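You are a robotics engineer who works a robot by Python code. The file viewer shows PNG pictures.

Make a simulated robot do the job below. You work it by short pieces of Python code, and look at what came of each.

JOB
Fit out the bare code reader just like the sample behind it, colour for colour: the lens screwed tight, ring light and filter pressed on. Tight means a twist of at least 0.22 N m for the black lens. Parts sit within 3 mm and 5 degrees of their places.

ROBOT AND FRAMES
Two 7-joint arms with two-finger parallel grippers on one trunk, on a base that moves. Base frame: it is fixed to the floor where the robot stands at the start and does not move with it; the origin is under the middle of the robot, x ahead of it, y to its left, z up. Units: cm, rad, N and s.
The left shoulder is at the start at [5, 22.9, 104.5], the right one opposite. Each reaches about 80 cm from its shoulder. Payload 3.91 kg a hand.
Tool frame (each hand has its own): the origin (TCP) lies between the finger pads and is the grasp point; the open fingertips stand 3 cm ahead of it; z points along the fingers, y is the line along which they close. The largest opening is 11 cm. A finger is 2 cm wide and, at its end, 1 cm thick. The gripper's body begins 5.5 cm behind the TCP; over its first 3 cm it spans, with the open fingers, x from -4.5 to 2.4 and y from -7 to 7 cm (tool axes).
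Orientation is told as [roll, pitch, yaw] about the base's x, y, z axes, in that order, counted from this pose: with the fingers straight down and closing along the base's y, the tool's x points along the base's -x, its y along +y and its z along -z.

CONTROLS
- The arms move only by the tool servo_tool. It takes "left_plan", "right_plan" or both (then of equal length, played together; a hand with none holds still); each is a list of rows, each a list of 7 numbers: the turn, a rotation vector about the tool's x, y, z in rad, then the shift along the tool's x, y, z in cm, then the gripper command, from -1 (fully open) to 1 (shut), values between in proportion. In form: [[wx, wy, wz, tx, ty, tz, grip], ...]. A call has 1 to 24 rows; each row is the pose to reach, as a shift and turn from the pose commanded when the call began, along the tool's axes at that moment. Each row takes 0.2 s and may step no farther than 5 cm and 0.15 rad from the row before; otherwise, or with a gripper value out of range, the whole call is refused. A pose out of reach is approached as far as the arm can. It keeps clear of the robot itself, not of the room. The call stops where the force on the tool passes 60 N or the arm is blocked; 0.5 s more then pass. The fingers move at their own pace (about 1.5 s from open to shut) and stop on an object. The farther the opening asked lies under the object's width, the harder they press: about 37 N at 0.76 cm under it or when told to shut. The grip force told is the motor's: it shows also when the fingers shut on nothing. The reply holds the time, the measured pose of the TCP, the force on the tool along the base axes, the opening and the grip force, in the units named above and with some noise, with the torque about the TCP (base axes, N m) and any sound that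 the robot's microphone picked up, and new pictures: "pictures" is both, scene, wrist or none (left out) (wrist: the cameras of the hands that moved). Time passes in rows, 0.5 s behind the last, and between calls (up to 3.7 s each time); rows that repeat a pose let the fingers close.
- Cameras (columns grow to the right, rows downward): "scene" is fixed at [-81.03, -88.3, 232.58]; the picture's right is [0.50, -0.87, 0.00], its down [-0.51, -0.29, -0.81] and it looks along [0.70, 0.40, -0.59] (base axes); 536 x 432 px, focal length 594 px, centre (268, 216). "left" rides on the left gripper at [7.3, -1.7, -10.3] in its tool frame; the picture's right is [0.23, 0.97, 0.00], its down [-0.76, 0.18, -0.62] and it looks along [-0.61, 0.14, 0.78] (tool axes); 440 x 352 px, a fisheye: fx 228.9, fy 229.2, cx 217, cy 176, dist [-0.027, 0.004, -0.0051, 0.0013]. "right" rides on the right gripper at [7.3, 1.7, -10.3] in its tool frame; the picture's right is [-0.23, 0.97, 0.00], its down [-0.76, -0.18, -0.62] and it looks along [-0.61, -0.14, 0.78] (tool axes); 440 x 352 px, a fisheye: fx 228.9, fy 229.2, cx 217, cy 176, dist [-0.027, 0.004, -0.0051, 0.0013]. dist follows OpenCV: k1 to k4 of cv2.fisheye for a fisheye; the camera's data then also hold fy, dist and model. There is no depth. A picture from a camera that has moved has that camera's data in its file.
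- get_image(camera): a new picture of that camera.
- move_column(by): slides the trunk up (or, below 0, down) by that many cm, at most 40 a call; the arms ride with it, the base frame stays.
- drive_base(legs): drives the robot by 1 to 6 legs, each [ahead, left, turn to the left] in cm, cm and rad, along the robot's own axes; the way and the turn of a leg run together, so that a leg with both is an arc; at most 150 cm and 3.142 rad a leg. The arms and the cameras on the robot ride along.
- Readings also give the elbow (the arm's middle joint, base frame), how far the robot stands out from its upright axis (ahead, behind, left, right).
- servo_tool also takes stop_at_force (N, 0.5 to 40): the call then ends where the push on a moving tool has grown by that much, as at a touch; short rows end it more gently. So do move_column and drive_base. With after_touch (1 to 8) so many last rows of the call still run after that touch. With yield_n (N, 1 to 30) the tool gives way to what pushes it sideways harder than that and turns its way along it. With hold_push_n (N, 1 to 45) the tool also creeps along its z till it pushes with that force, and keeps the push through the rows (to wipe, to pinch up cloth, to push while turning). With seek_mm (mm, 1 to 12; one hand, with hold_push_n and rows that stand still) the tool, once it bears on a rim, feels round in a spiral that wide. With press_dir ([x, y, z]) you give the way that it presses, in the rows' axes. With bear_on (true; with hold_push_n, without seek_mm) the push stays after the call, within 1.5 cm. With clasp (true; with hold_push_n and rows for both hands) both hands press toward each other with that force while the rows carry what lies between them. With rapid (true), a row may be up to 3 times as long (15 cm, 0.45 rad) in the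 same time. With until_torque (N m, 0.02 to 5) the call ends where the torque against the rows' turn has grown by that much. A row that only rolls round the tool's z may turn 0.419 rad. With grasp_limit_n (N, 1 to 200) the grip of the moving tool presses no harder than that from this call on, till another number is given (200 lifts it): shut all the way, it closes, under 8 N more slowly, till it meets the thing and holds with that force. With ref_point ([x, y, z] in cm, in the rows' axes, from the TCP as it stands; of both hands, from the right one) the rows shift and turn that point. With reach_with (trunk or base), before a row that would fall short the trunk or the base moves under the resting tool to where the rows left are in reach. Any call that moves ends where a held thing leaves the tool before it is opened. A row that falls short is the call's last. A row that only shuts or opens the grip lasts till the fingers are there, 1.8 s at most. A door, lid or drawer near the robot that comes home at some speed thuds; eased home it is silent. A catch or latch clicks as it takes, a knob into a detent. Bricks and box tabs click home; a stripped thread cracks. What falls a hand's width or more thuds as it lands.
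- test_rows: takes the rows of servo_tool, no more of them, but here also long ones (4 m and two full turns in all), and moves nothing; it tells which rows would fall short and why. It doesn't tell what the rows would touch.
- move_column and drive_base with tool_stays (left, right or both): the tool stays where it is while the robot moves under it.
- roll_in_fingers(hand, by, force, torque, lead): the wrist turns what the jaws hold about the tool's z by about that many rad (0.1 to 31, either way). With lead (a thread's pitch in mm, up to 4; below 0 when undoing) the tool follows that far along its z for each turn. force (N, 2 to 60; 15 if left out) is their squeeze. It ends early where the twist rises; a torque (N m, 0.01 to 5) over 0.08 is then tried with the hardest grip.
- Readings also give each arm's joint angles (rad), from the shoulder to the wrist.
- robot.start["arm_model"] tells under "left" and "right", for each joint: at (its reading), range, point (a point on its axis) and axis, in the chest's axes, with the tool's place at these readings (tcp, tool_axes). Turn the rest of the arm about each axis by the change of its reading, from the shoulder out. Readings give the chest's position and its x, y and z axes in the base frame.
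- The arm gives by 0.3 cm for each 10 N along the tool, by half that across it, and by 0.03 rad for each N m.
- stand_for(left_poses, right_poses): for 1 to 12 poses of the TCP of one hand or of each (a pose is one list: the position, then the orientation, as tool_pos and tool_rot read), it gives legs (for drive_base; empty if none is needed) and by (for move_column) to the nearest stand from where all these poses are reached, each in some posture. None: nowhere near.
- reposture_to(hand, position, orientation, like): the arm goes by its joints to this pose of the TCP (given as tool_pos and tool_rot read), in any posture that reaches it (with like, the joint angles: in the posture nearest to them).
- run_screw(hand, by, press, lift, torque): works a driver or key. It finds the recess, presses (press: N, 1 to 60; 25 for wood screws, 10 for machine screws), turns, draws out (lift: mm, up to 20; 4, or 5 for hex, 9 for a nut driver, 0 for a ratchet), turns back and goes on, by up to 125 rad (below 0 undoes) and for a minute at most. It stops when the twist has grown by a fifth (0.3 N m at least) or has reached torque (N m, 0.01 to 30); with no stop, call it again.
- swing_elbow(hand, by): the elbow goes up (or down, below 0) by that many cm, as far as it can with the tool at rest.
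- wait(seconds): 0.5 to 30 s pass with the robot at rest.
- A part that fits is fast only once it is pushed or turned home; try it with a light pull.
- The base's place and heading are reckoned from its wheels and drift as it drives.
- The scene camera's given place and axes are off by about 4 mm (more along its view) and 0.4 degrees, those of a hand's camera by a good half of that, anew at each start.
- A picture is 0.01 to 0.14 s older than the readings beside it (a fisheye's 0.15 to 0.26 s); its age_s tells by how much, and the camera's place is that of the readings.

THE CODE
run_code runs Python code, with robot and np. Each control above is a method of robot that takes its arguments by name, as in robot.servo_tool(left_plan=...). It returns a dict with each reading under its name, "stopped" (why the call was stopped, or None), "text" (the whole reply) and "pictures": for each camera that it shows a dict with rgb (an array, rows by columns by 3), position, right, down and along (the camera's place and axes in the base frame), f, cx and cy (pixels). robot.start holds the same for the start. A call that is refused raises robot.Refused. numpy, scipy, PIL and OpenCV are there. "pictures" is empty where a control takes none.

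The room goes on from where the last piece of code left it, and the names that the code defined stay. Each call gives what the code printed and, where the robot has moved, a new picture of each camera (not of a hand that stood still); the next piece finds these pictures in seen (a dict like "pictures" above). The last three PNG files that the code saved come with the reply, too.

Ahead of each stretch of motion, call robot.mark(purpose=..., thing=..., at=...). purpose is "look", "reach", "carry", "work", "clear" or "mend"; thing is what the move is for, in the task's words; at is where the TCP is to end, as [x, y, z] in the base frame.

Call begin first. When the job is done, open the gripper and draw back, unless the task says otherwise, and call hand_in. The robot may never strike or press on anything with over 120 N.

Request:
begin()

```text
The code runs in /workdir/runs/start0.
t: 0.0
left_tool_pos: [40.24, 10.84, 114.66]
left_tool_rot: [-0.001, -0.002, 0.0]
left_ft_force: [0.6, 0.4, -0.2]
left_wrist_torque: [0.0, 0.02, -0.02]
left_width: 10.97
left_gripper_force: 0.1
left_joint angles: [2.135, 0.466, -1.384, 1.499, -1.052, 2.011, -1.939]
left_elbow: [29.16, 35.11, 120.38]
right_tool_pos: [34.91, -22.81, 124.44]
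right_tool_rot: [-0.001, -0.002, -0.001]
right_ft_force: [0.4, 0.5, 0.0]
right_wrist_torque: [0.0, 0.02, 0.04]
right_width: 10.99
right_gripper_force: 0.1
right_joint angles: [-0.251, 2.56, 0.911, 1.414, 2.538, -1.972, 0.663]
right_elbow: [12.79, -38.5, 130.25]
trunk travel left (down, up): [-26.5, 23.8]
robot x, y, heading: [0.5, -0.31, 0.001]
stands out: [44.7, 29.5, 41.7, 46.1]
chest position: [0.09, 0.05, 104.59]
chest axes: [[1.0, 0.0, 0.0], [0.0, 1.0, 0.0], [0.0, 0.0, 1.0]]
at 0 s; pictures: scene, right, left
```

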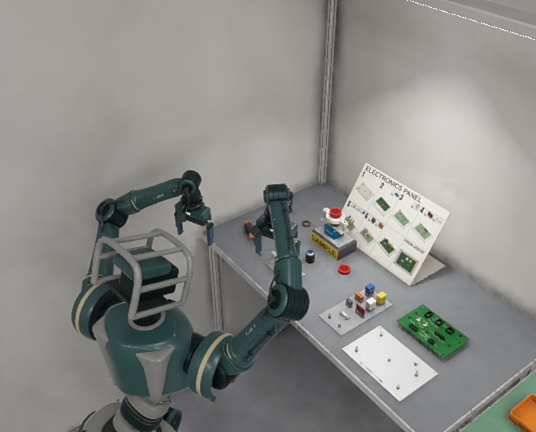

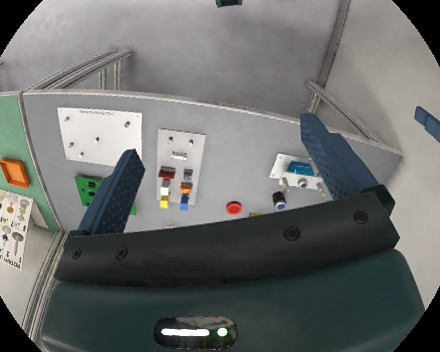

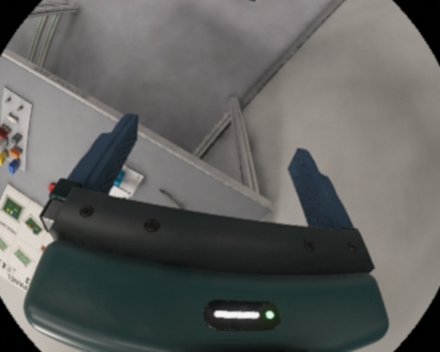

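```python
from PIL import Image
import cv2
S=robot.start
print(S.keys())
for k,v in S['pictures'].items():
    print(k,{a:(b if a!='rgb' else b.shape) for a,b in v.items()})
print(S['arm_model'])
def up(rgb,box,s,name):
    im=Image.fromarray(np.asarray(rgb).astype('uint8')).crop(box)
    im=im.resize((im.width*s,im.height*s),Image.BICUBIC); im.save(name)
up(S['pictures']['scene']['rgb'],(230,170,400,320),6,'a.png')
up(S['pictures']['right']['rgb'],(200,130,360,240),6,'b.png')
```

```text
dict_keys(['stopped', 'text', 't', 'left_tool_pos', 'left_tool_rot', 'left_ft_force', 'left_wrist_torque', 'left_width', 'left_gripper_force', 'left_joint angles', 'left_elbow', 'right_tool_pos', 'right_tool_rot', 'right_ft_force', 'right_wrist_torque', 'right_width', 'right_gripper_force', 'right_joint angles', 'right_elbow', 'trunk travel left (down, up)', 'robot x, y, heading', 'stands out', 'chest position', 'chest axes', 'pictures', 'arm_model'])
scene {'position': array([-81.03, -88.3 , 232.58]), 'right': array([ 0.4954, -0.8686,  0.    ]), 'down': array([-0.5094, -0.2906, -0.81  ]), 'along': array([ 0.7036,  0.4013, -0.5865]), 'f': 593.5, 'cx': 268.0, 'cy': 216.0, 'age_s': 0.101, 'rgb': (432, 536, 3)}
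right {'position': array([ 27.53, -21.34, 134.6 ]), 'right': array([2.284e-01, 9.735e-01, 4.000e-04]), 'down': array([ 0.7594, -0.1785,  0.6256]), 'along': array([ 0.6091, -0.1426, -0.7802]), 'f': 228.9, 'cx': 217.0, 'cy': 176.0, 'fy': 229.2, 'dist': array([-0.027 ,  0.004 , -0.0051,  0.0013]), 'model': 'fisheye', 'age_s': 0.229, 'rgb': (352, 440, 3)}
left {'position': array([ 32.98,   8.99, 124.94]), 'right': array([-0.228 ,  0.9736, -0.002 ]), 'down': array([0.7614, 0.1796, 0.6228]), 'along': array([ 0.6068,  0.1405, -0.7823]), 'f': 228.9, 'cx': 217.0, 'cy': 176.0, 'fy': 229.2, 'dist': array([-0.027 ,  0.004 , -0.0051,  0.0013]), 'model': 'fisheye', 'age_s': 0.191, 'rgb': (352, 440, 3)}
{'left': {'at': [2.13401, 0.46583, -1.38387, 1.49976, -1.05296, 2.00992, -1.93958], 'range': [[-1.15192, 2.96706], [-0.40143, 2.56563], [-2.56563, 2.56563], [0.03491, 2.51327], [-2.86234, 2.86234], [-2.00713, 2.00713], [-3.00197, 3.00197]], 'point': [[5.0, 16.46, 0.0], [5.0, 22.9, 0.0], [12.03, 27.08, 4.44], [28.97, 35.07, 15.57], [33.57, 27.99, 20.55], [40.24, 10.77, 29.23], [40.24, 10.77, 23.73]], 'axis': [[0.0, -1.0, 0.0], [-0.5338, 0.0, 0.8456], [-0.7555, -0.4491, -0.477], [0.5951, -0.166, -0.7863], [-0.3268, 0.8439, -0.4255], [0.9325, 0.3611, 0.0], [-0.0001, 0.0004, 1.0]], 'slides': [False, False, False, False, False, False, False], 'tcp': [40.24, 10.76, 10.23], 'tool_axes': [[-1.0, -0.0006, -0.0001], [-0.0006, 1.0, -0.0004], [0.0001, -0.0004, -1.0]]}, 'right': {'at': [-0.2508, 2.56005, 0.91036, 1.41354, 2.53736, -1.97222, 0.66375], 'range': [[-1.15192, 2.96706], [-0.40143, 2.56563], [-2.56563, 2.56563], [0.03491, 2.51327], [-2.86234, 2.86234], [-2.00713, 2.00713], [-3.00197, 3.00197]], 'point': [[5.0, -16.46, 0.0], [5.0, -22.9, 0.0], [6.93, -28.01, 7.53], [12.83, -38.61, 25.63], [19.99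, -34.47, 30.9], [34.79, -22.93, 38.89], [34.8, -22.93, 33.39]], 'axis': [[0.0, -1.0, 0.0], [-0.9687, 0.0, 0.2481], [0.2073, -0.5494, 0.8094], [-0.6814, 0.5126, 0.5224], [0.7257, 0.5657, 0.3915], [0.6147, -0.7888, 0.0005], [0.001, 0.0002, -1.0]], 'slides': [False, False, False, False, False, False, False], 'tcp': [34.81, -22.93, 19.89], 'tool_axes': [[-1.0, 0.0018, -0.001], [0.0018, 1.0, 0.0002], [0.001, 0.0002, -1.0]]}}
at 0 s; pictures: a.png, b.png
```

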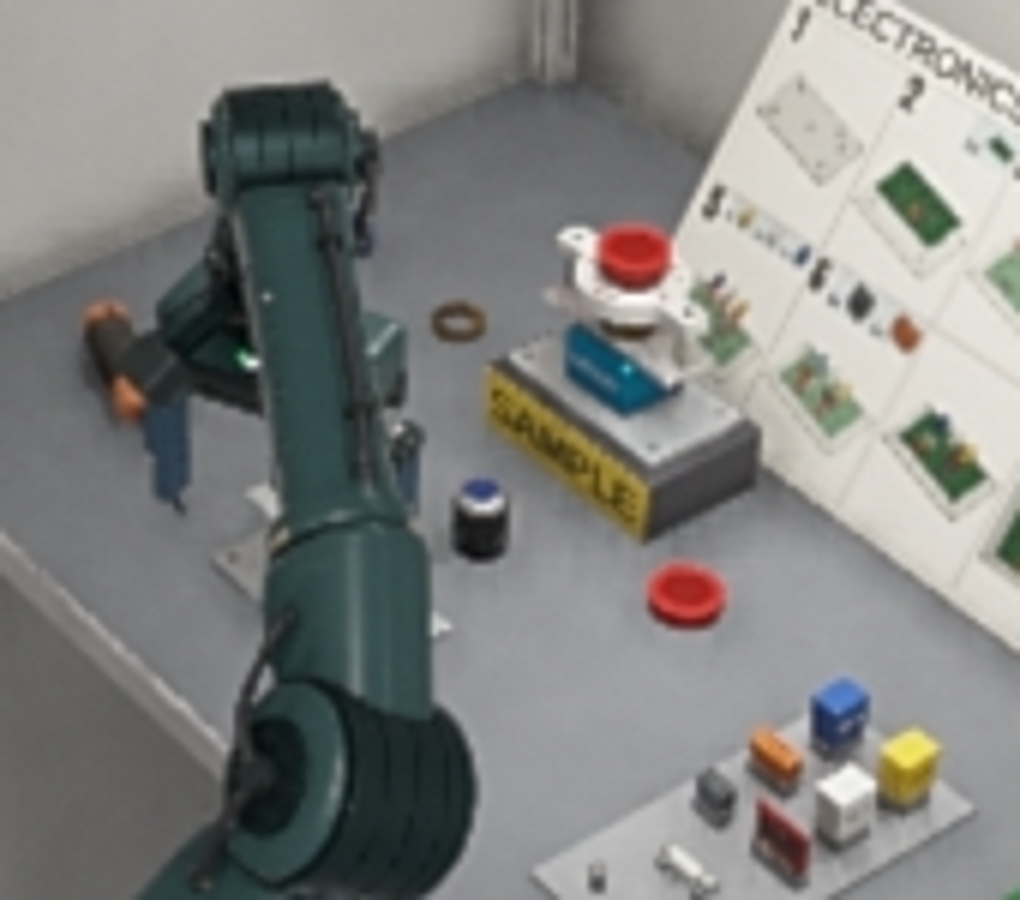

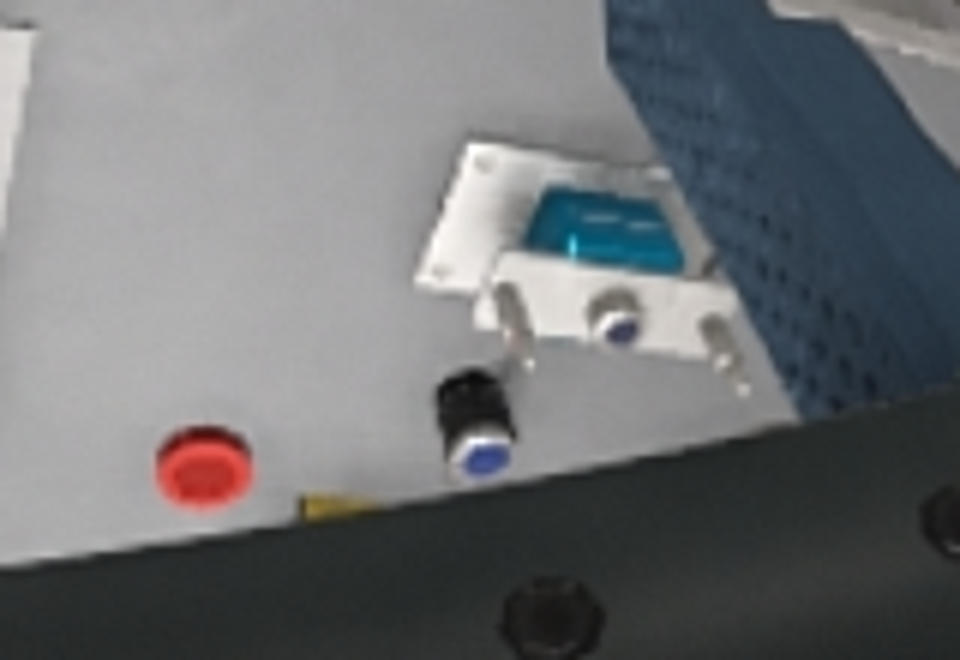

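```python
from scipy.spatial.transform import Rotation as Rot
from scipy.optimize import least_squares
np.set_printoptions(precision=3,suppress=True,linewidth=150)
def ray(c,u,v):
    if c.get('model')=='fisheye':
        x=(u-c['cx'])/c['f']; y=(v-c['cy'])/c['fy']; td=np.hypot(x,y); th=td; k=c['dist']
        for _ in range(20):
            th=td/(1+k[0]*th**2+k[1]*th**4+k[2]*th**6+k[3]*th**8)
        s=np.sin(th)/max(td,1e-9); d=np.array([x*s,y*s,np.cos(th)])
    else:
        d=np.array([(u-c['cx'])/c['f'],(v-c['cy'])/c['f'],1.]); d/=np.linalg.norm(d)
    w=d[0]*np.array(c['right'])+d[1]*np.array(c['down'])+d[2]*np.array(c['along'])
    return np.array(c['position'],float),w/np.linalg.norm(w)
def proj(c,P):
    P=np.atleast_2d(np.array(P,float))-np.array(c['position'])
    x=P@np.array(c['right']);y=P@np.array(c['down']);z=P@np.array(c['along'])
    if c.get('model')=='fisheye':
        r=np.hypot(x,y); th=np.arctan2(r,z);k=c['dist']
        td=th*(1+k[0]*th**2+k[1]*th**4+k[2]*th**6+k[3]*th**8)
        o=np.stack([c['cx']+c['f']*td*x/r,c['cy']+c['fy']*td*y/r],1)
    else: o=np.stack([c['cx']+c['f']*x/z,c['cy']+c['f']*y/z],1)
    return o
def onz(c,u,v,z):
    p,d=ray(c,u,v); return p+d*(z-p[2])/d[2]
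def tri(obs):
    A=np.zeros((3,3));b=np.zeros(3);R=[]
    for c,u,v in obs:
        p,d=ray(c,u,v);M=np.eye(3)-np.outer(d,d);A+=M;b+=M@p;R.append((p,M))
    X=np.linalg.solve(A,b); return X,[round(float(np.linalg.norm(M@(X-p))),2) for p,M in R]
def px(box,s,x,y): return (box[0]+(x+.5)/s-.5, box[1]+(y+.5)/s-.5)
sc=S['pictures']['scene'];rc=S['pictures']['right'];lc=S['pictures']['left']
A=(230,170);B=(200,130)
print('filter',tri([(sc,*px(A,6,686,588)),(rc,*px(B,6,204,472))]))
print('lens top',tri([(sc,*px(A,6,481,489)),(rc,*px(B,6,484,457))]))
print('plate corner',tri([(sc,*px(A,6,450,628)),(rc,*px(B,6,415,285))]))
r=robot.get_image(camera='scene');print(r.keys(), r['text'])
def avg(cam,n=6):
    ims=[]
    for i in range(n):
        r=robot.get_image(camera=cam); c=r['pictures'][cam]; ims.append(np.asarray(c['rgb'],float))
    c=dict(c); c['rgb']=np.mean(ims,0); return c
sc0=avg('scene');lc0=avg('left');rc0=avg('right')
up(sc0['rgb'],(290,190,370,280),12,'a.png')
up(lc0['rgb'],(0,100,220,280),5,'b.png')
up(rc0['rgb'],(0,60,440,260),3,'c.png')
```

```text
filter (array([ 81.805, -28.483,  84.016]), [0.41, 0.41])
lens top (array([ 83.087, -13.367,  85.197]), [0.3, 0.3])
plate corner (array([ 73.358, -15.962,  81.713]), [0.44, 0.44])
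dict_keys(['stopped', 'text', 'taken', 'pictures']) taken
at 0 s; pictures: a.png, b.png, c.png
```

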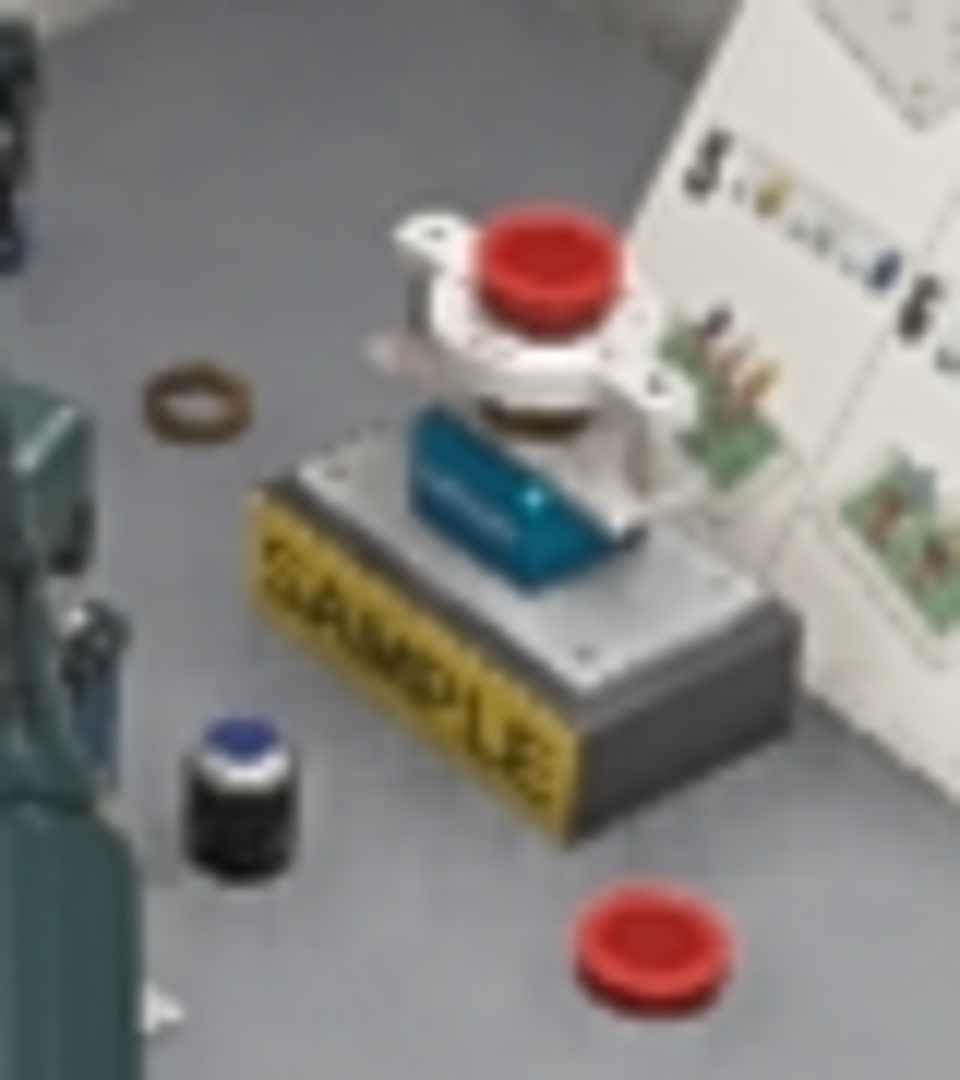

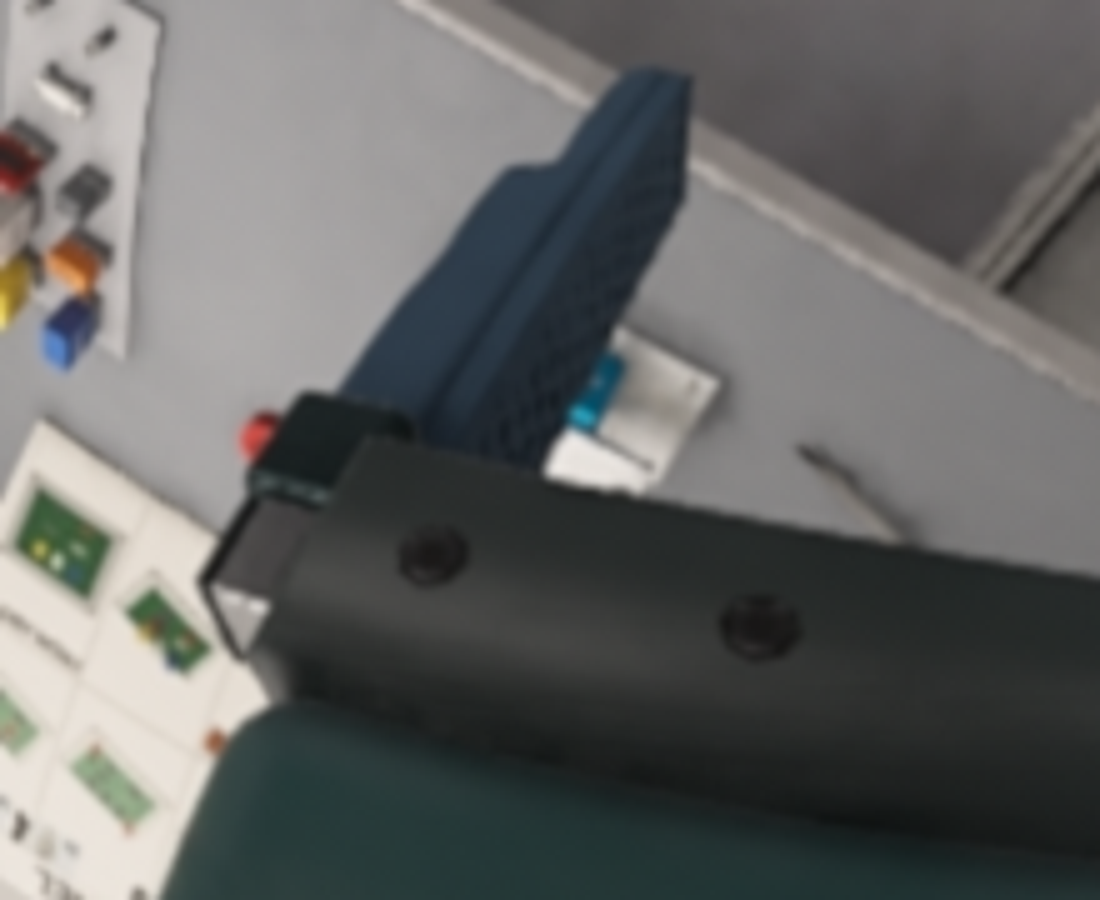

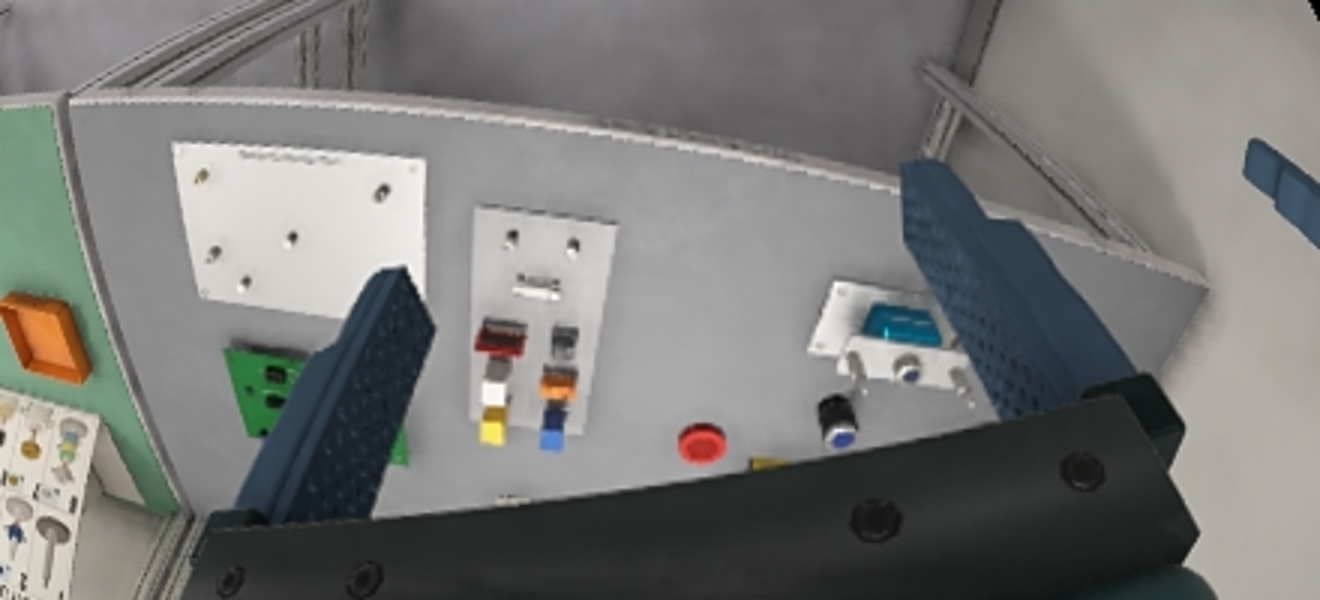

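```python
zt=82.0
for n,(u,v) in dict(cornerNL=(207,240),edge1=(300,323),cornerNR=(412,430),cornerFL=(322,184),ring=(306,223),lensbase=(310,261),filt=(344,270),sampFR=(337,260),sampFL=(311,240),sampBR=(356,251),driverTip=(260,255),driverEnd=(247,223),platec=(265.5,263)).items():
    print(n,onz(sc,u,v,zt))
for n,(u,v) in dict(c1=(25,94),e=(200,103),c2=(402,156),pl1=(278,153.5),pl2=(269,177.5)).items():
    print(n,onz(rc,u,v,zt))
print(tri([(sc,207,240),(rc,402,156),(lc,272,207)]))
up(sc0['rgb'],(190,170,330,300),7,'a.png')
up(sc0['rgb'],(0,150,300,432),3,'b.png')
```

```text
cornerNL [72.669 28.132 82.   ]
edge1 [ 50.215 -26.205  82.   ]
cornerNR [ 28.683 -73.6    82.   ]
cornerFL [134.271   5.444  82.   ]
ring [103.215  -1.836  82.   ]
lensbase [ 81.663 -14.441  82.   ]
filt [ 83.347 -28.17   82.   ]
sampFR [ 87.455 -23.374  82.   ]
sampFL [93.778 -8.879 82.   ]
sampBR [ 96.317 -27.673  82.   ]
driverTip [75.134  4.42  82.   ]
driverEnd [90.773 19.978 82.   ]
platec [71.987  0.094 82.   ]
c1 [ 23.885 -80.81   82.   ]
e [ 45.629 -29.791  82.   ]
c2 [74.869 36.133 82.   ]
pl1 [ 64.641 -12.44   82.   ]
pl2 [ 72.748 -15.81   82.   ]
(array([70.258, 29.688, 85.64 ]), [3.52, 1.68, 2.11])
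at 0 s; pictures: a.png, b.png
```

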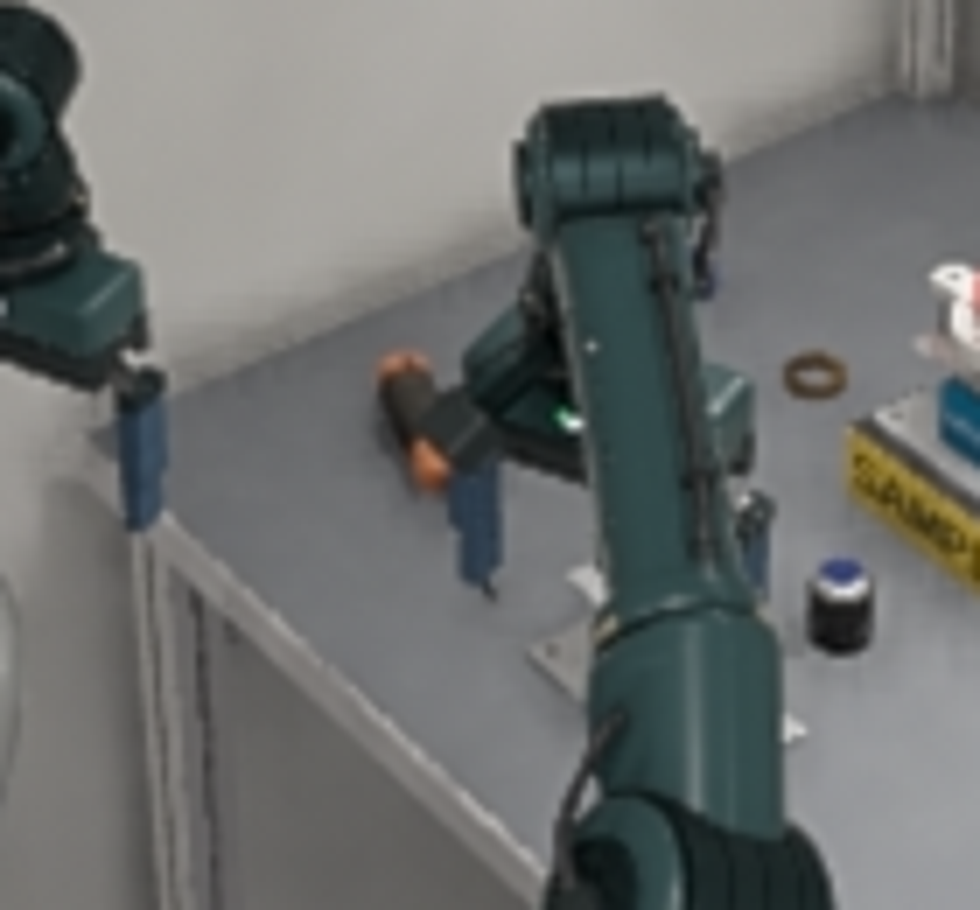

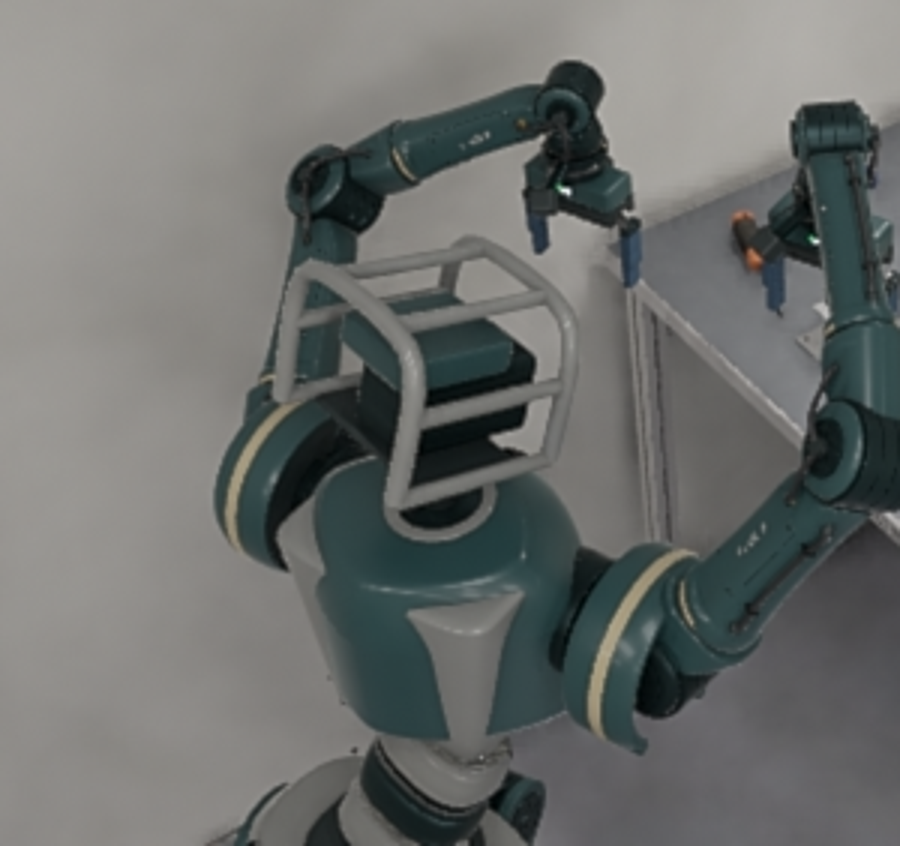

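```python
th=-0.41
ea=np.array([np.cos(th),np.sin(th),0]);eb=np.array([-np.sin(th),np.cos(th),0])
def ab(P): return np.array([P@ea,P@eb,P[2]])
def xy(a,b,z): return a*ea+b*eb+np.array([0,0,z])
up(lc0['rgb'],(120,0,440,260),3,'a.png')
up(rc0['rgb'],(200,0,440,200),4,'b.png')
for u,v in [(248,102),(290,54),(338,3)]: print('L floor',ab(onz(lc,u,v,0)))
for u,v in [(322,90),(338,40),(348,2)]: print('R floor',ab(onz(rc,u,v,0)))
for u,v in [(10,52),(100,103),(200,162),(272,207)]: print('L edge',ab(onz(lc,u,v,82)))
for u,v in [(25,94),(100,92),(200,103),(290,122),(402,156),(388,182)]: print('R edge',ab(onz(rc,u,v,82)))
for u,v in [(203,232),(230,262),(300,323),(412,430),(322,184),(260,208)]: print('S edge',ab(onz(sc,u,v,82)))
def rot_of(rpy): 
    return Rot.from_euler('xyz',rpy).as_matrix()@np.diag([-1,1,-1.])
for P in [[103.2,-1.8,84],[69.5,-7,95]]:
    print(robot.stand_for(left_poses=[P+[0,0,th]]))
```

```text
L floor [52.337 62.431  0.   ]
L floor [14.776 61.794  0.   ]
L floor [-30.509  61.392   0.   ]
R floor [58.115 64.61   0.   ]
R floor [22.167 64.448  0.   ]
R floor [-6.01  64.369  0.   ]
L edge [ 53.384 -22.005  82.   ]
L edge [53.123  9.683 82.   ]
L edge [53.181 36.167 82.   ]
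L edge [53.809 60.498 82.   ]
R edge [ 54.117 -64.592  82.   ]
R edge [ 53.429 -35.549  82.   ]
R edge [53.722 -9.134 82.   ]
R edge [54.155 14.44  82.   ]
R edge [54.261 62.982 82.   ]
R edge [66.442 64.108 82.   ]
S edge [56.967 60.35  82.   ]
S edge [55.235 37.575 82.   ]
S edge [56.499 -4.017 82.   ]
S edge [ 55.643 -56.066  82.   ]
S edge [120.973  58.514  82.   ]
S edge [86.266 60.145 82.   ]
{'stopped': None, 'text': 'legs: [[37.5, 7.5, 0.0], [0.0, 0.0, -1.047]]\nby: 0.0', 'legs': [[37.5, 7.5, 0.0], [0.0, 0.0, -1.047]], 'by': 0.0, 'pictures': {}}
{'stopped': None, 'text': 'legs: [[22.5, -7.5, 0.0]]\nby: 0.0', 'legs': [[22.5, -7.5, 0.0]], 'by': 0.0, 'pictures': {}}
at 0 s; pictures: scene, a.png, b.png
```

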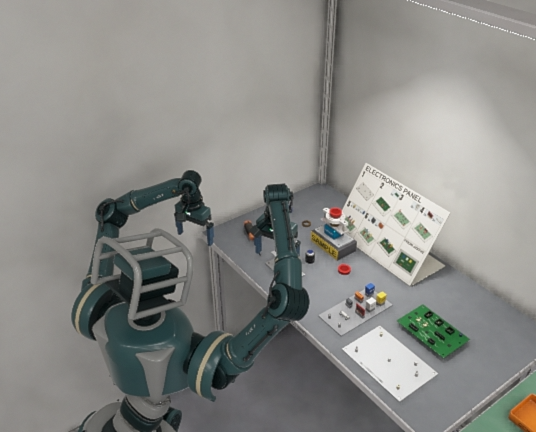

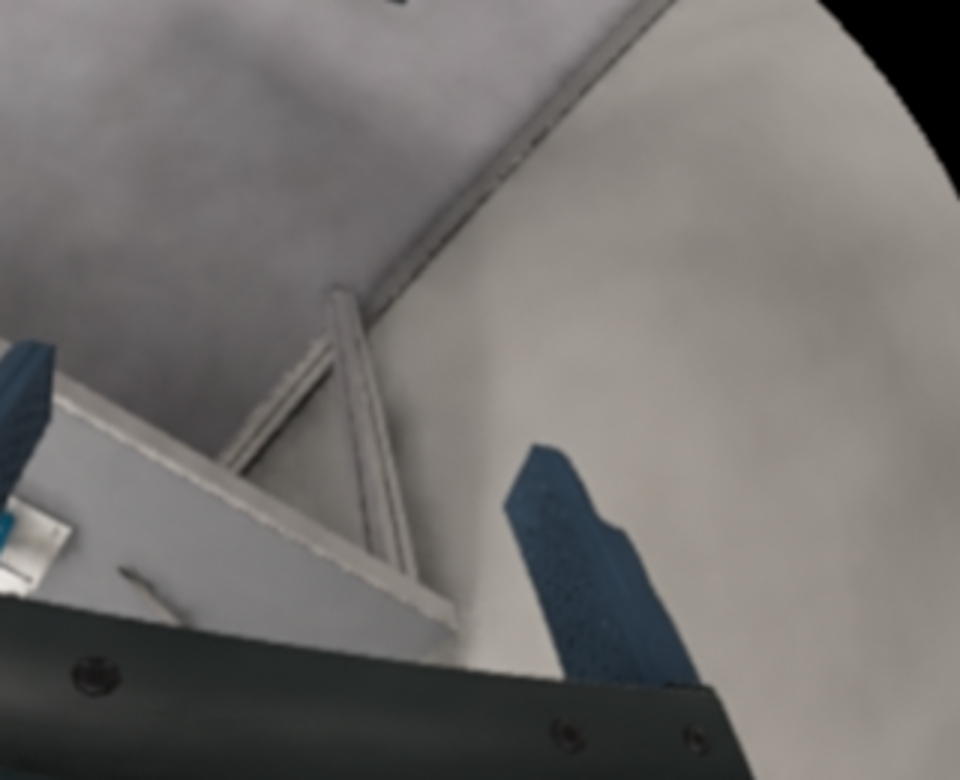

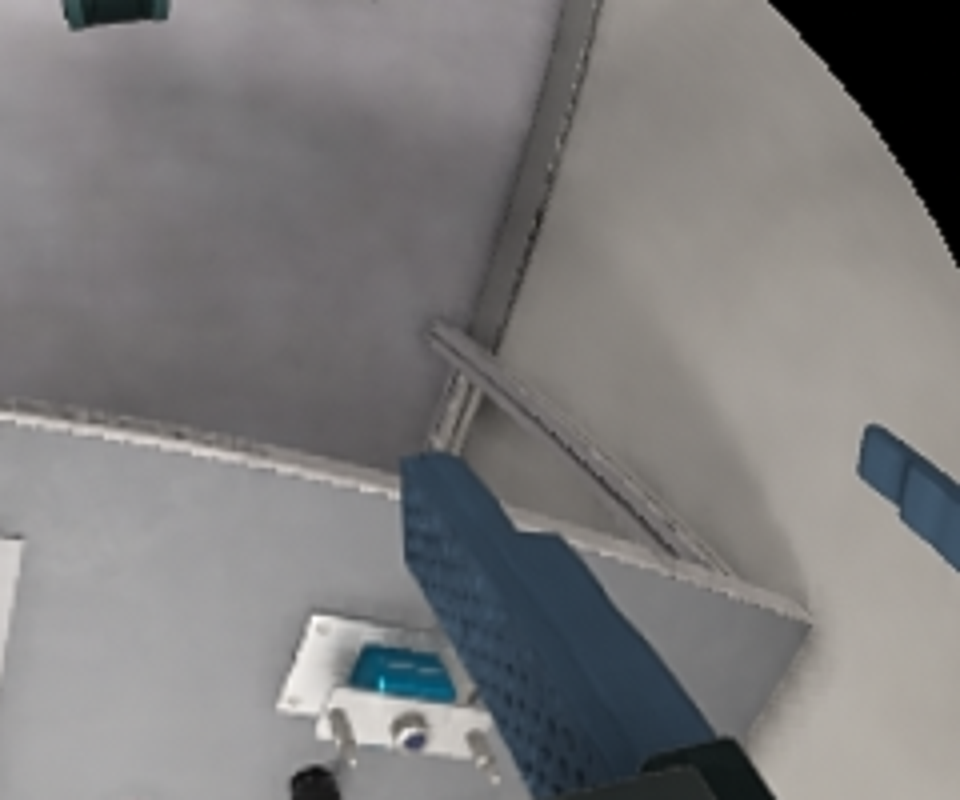

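```python
tgt=xy(32,2,0); d=tgt[:2]-np.array([0.5,-0.31]); turn=th-0.001
c,s=np.cos(-turn/2),np.sin(-turn/2)
v=np.array([[c,-s],[s,c]])@d/np.sinc(turn/2/np.pi)
print(v)
robot.mark(purpose="reach",thing="parts for the code reader",at=list(map(float,xy(32+40,2+11,114.7))))
r=robot.drive_base(legs=[[float(v[0]),float(v[1]),float(turn)]])
print(r['text']); last=r
sc1=avg('scene');lc1=avg('left');rc1=avg('right')
up(sc1['rgb'],(230,170,400,320),6,'a.png')
up(lc1['rgb'],(0,40,440,260),3,'b.png')
up(rc1['rgb'],(140,40,440,260),4,'c.png')
```

```text
[31.407 -4.369]
t: 2.4
left_tool_pos: [70.79, -16.98, 114.77]
left_tool_rot: [0.001, -0.001, -0.417]
left_ft_force: [0.6, 0.5, 0.5]
left_wrist_torque: [0.01, -0.01, 0.0]
left_width: 10.97
left_gripper_force: 0.2
left_joint angles: [2.135, 0.466, -1.384, 1.499, -1.052, 2.011, -1.939]
left_elbow: [70.55, 9.73, 119.96]
right_tool_pos: [52.22, -45.65, 124.33]
right_tool_rot: [-0.001, -0.001, -0.419]
right_ft_force: [-0.2, 0.2, 0.4]
right_wrist_torque: [0.01, 0.0, 0.01]
right_width: 10.99
right_gripper_force: 0.0
right_joint angles: [-0.251, 2.56, 0.911, 1.414, 2.538, -1.972, 0.663]
right_elbow: [25.73, -51.27, 130.02]
trunk travel left (down, up): [-26.5, 23.8]
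robot x, y, heading: [29.18, -10.43, -0.42]
stands out: [44.8, 29.5, 41.7, 46.1]
chest position: [29.78, -10.46, 104.52]
chest axes: [[0.9144, -0.4048, -0.0003], [0.4048, 0.9144, 0.0001], [0.0002, -0.0003, 1.0]]
at 2 s; pictures: scene, right, left, a.png, b.png, c.png
```

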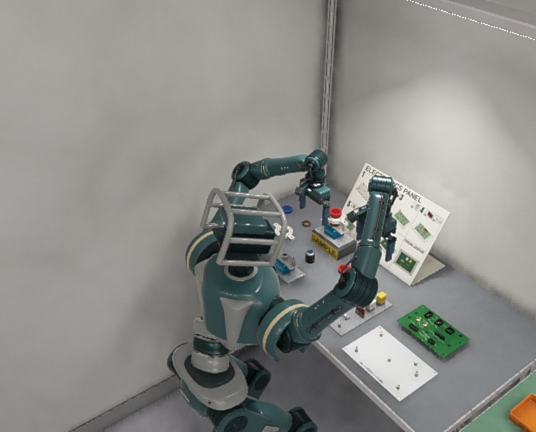

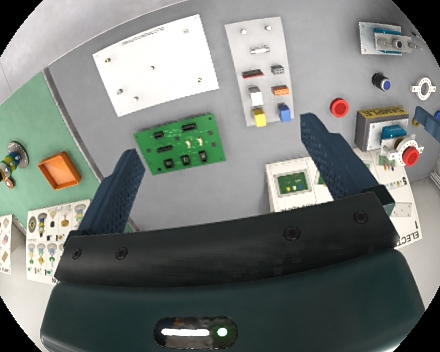

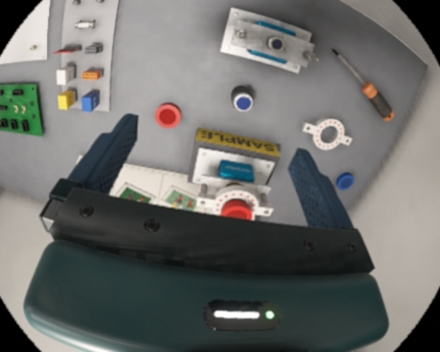

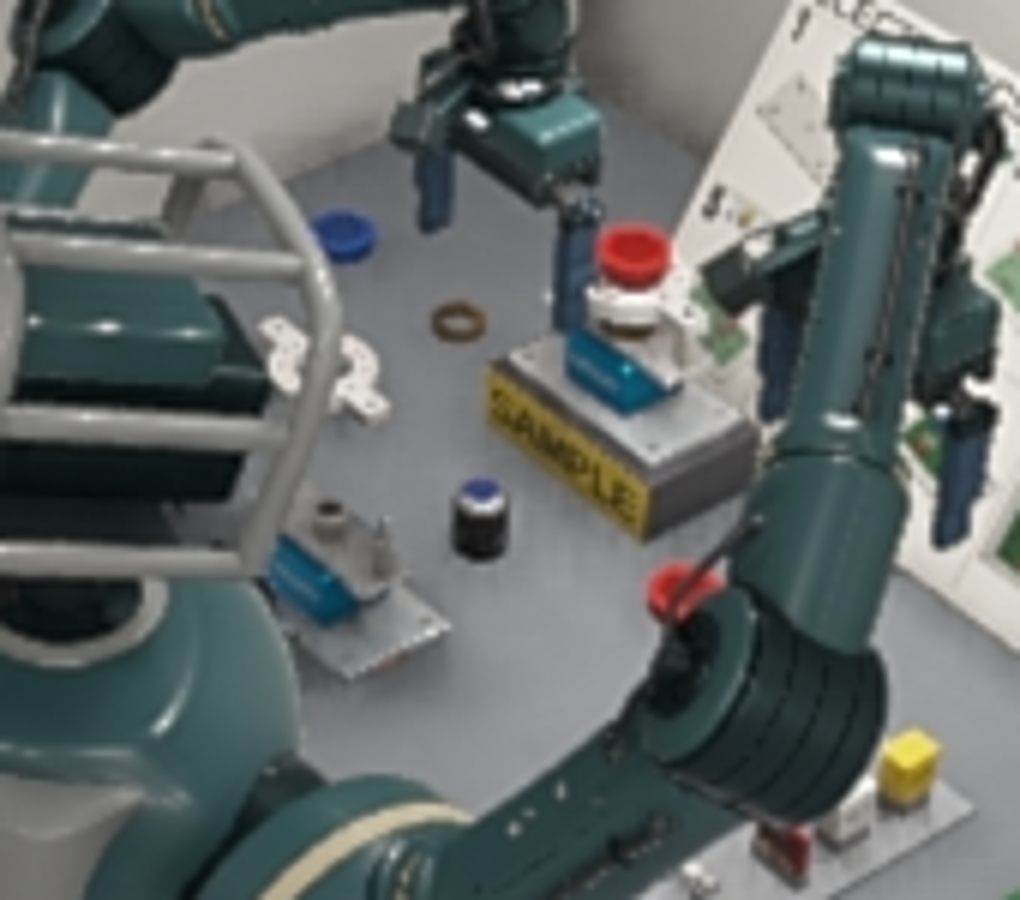

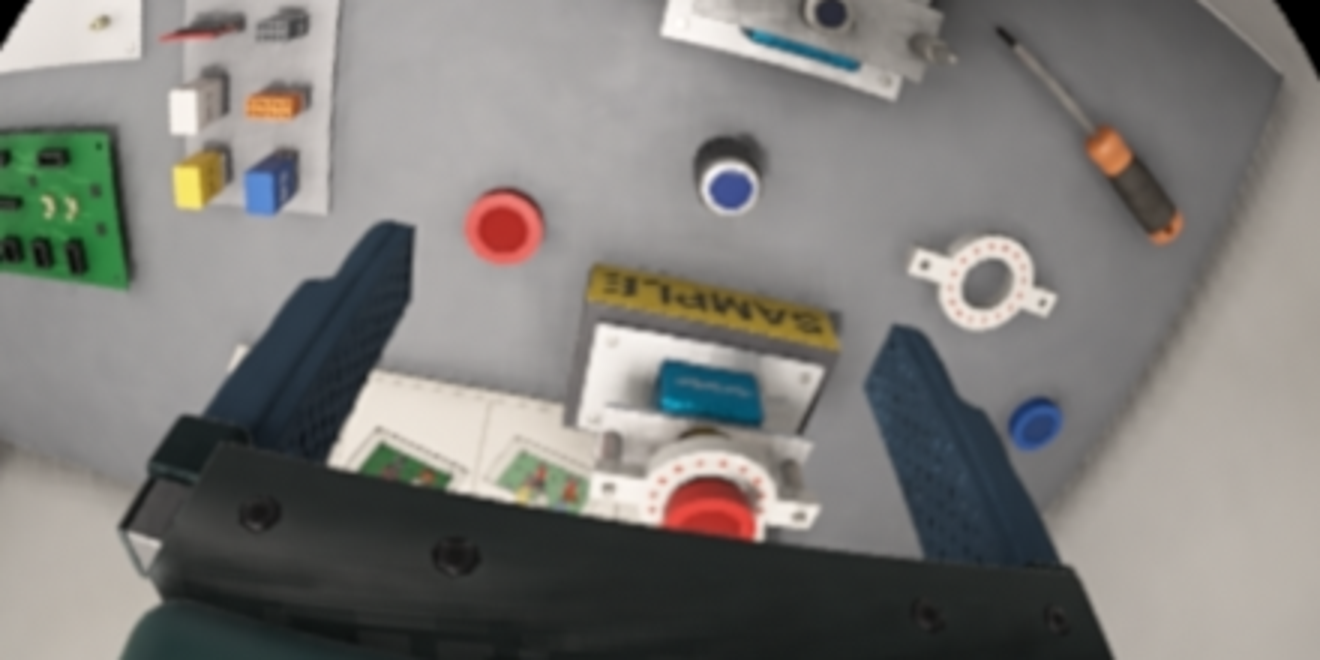

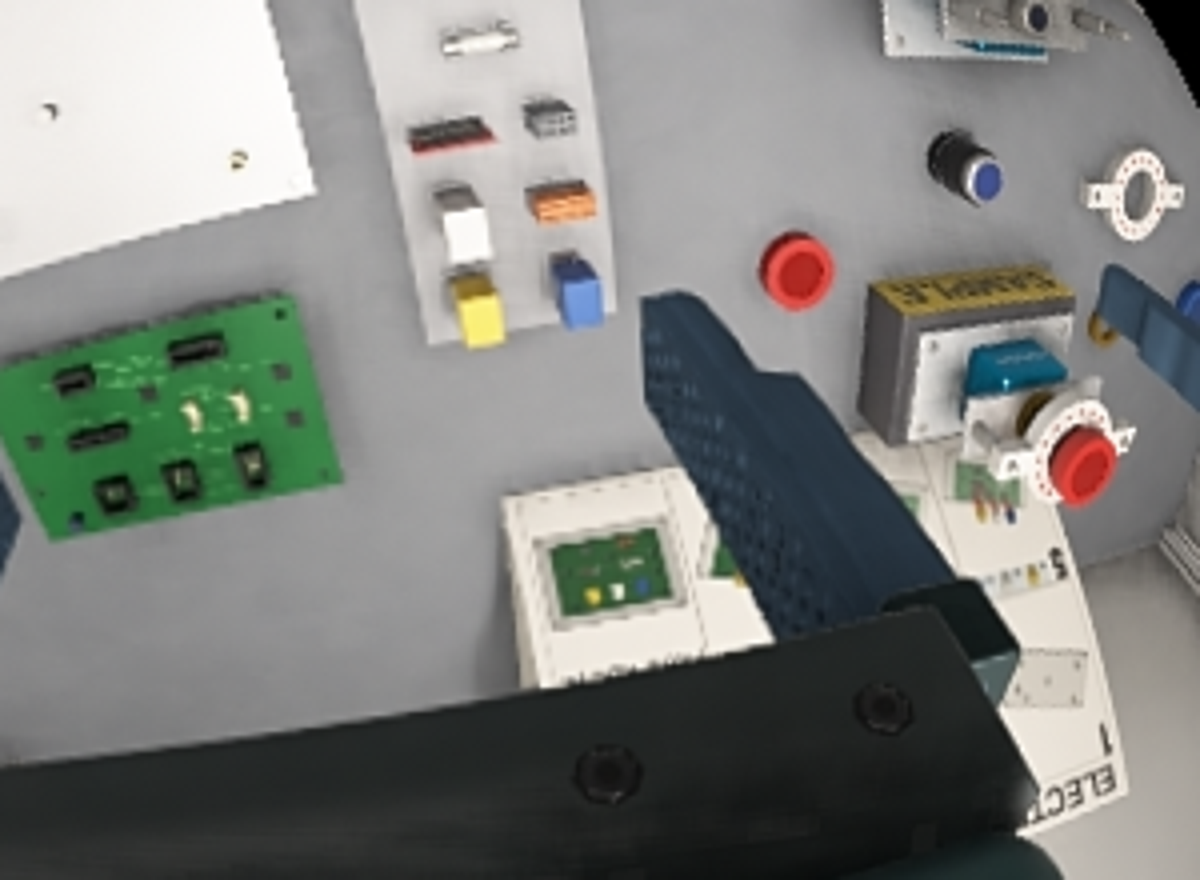

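```python
sc1=avg('scene',12);lc1=avg('left',12);rc1=avg('right',12)
def upl(rgb,box,s,name,gamma=1.0):
    a=np.asarray(rgb,float)[box[1]:box[3],box[0]:box[2]]
    a=cv2.resize(a,None,fx=s,fy=s,interpolation=cv2.INTER_LANCZOS4)
    a=255*(np.clip(a,0,255)/255)**gamma
    Image.fromarray(a.astype('uint8')).save(name)
upl(rc1['rgb'],(370,110,435,175),15,'a.png',0.8)
upl(lc1['rgb'],(210,0,330,120),8,'b.png',0.9)
upl(rc1['rgb'],(350,10,440,110),10,'c.png',0.9)
```

```text
at 2 s; pictures: a.png, b.png, c.png
```

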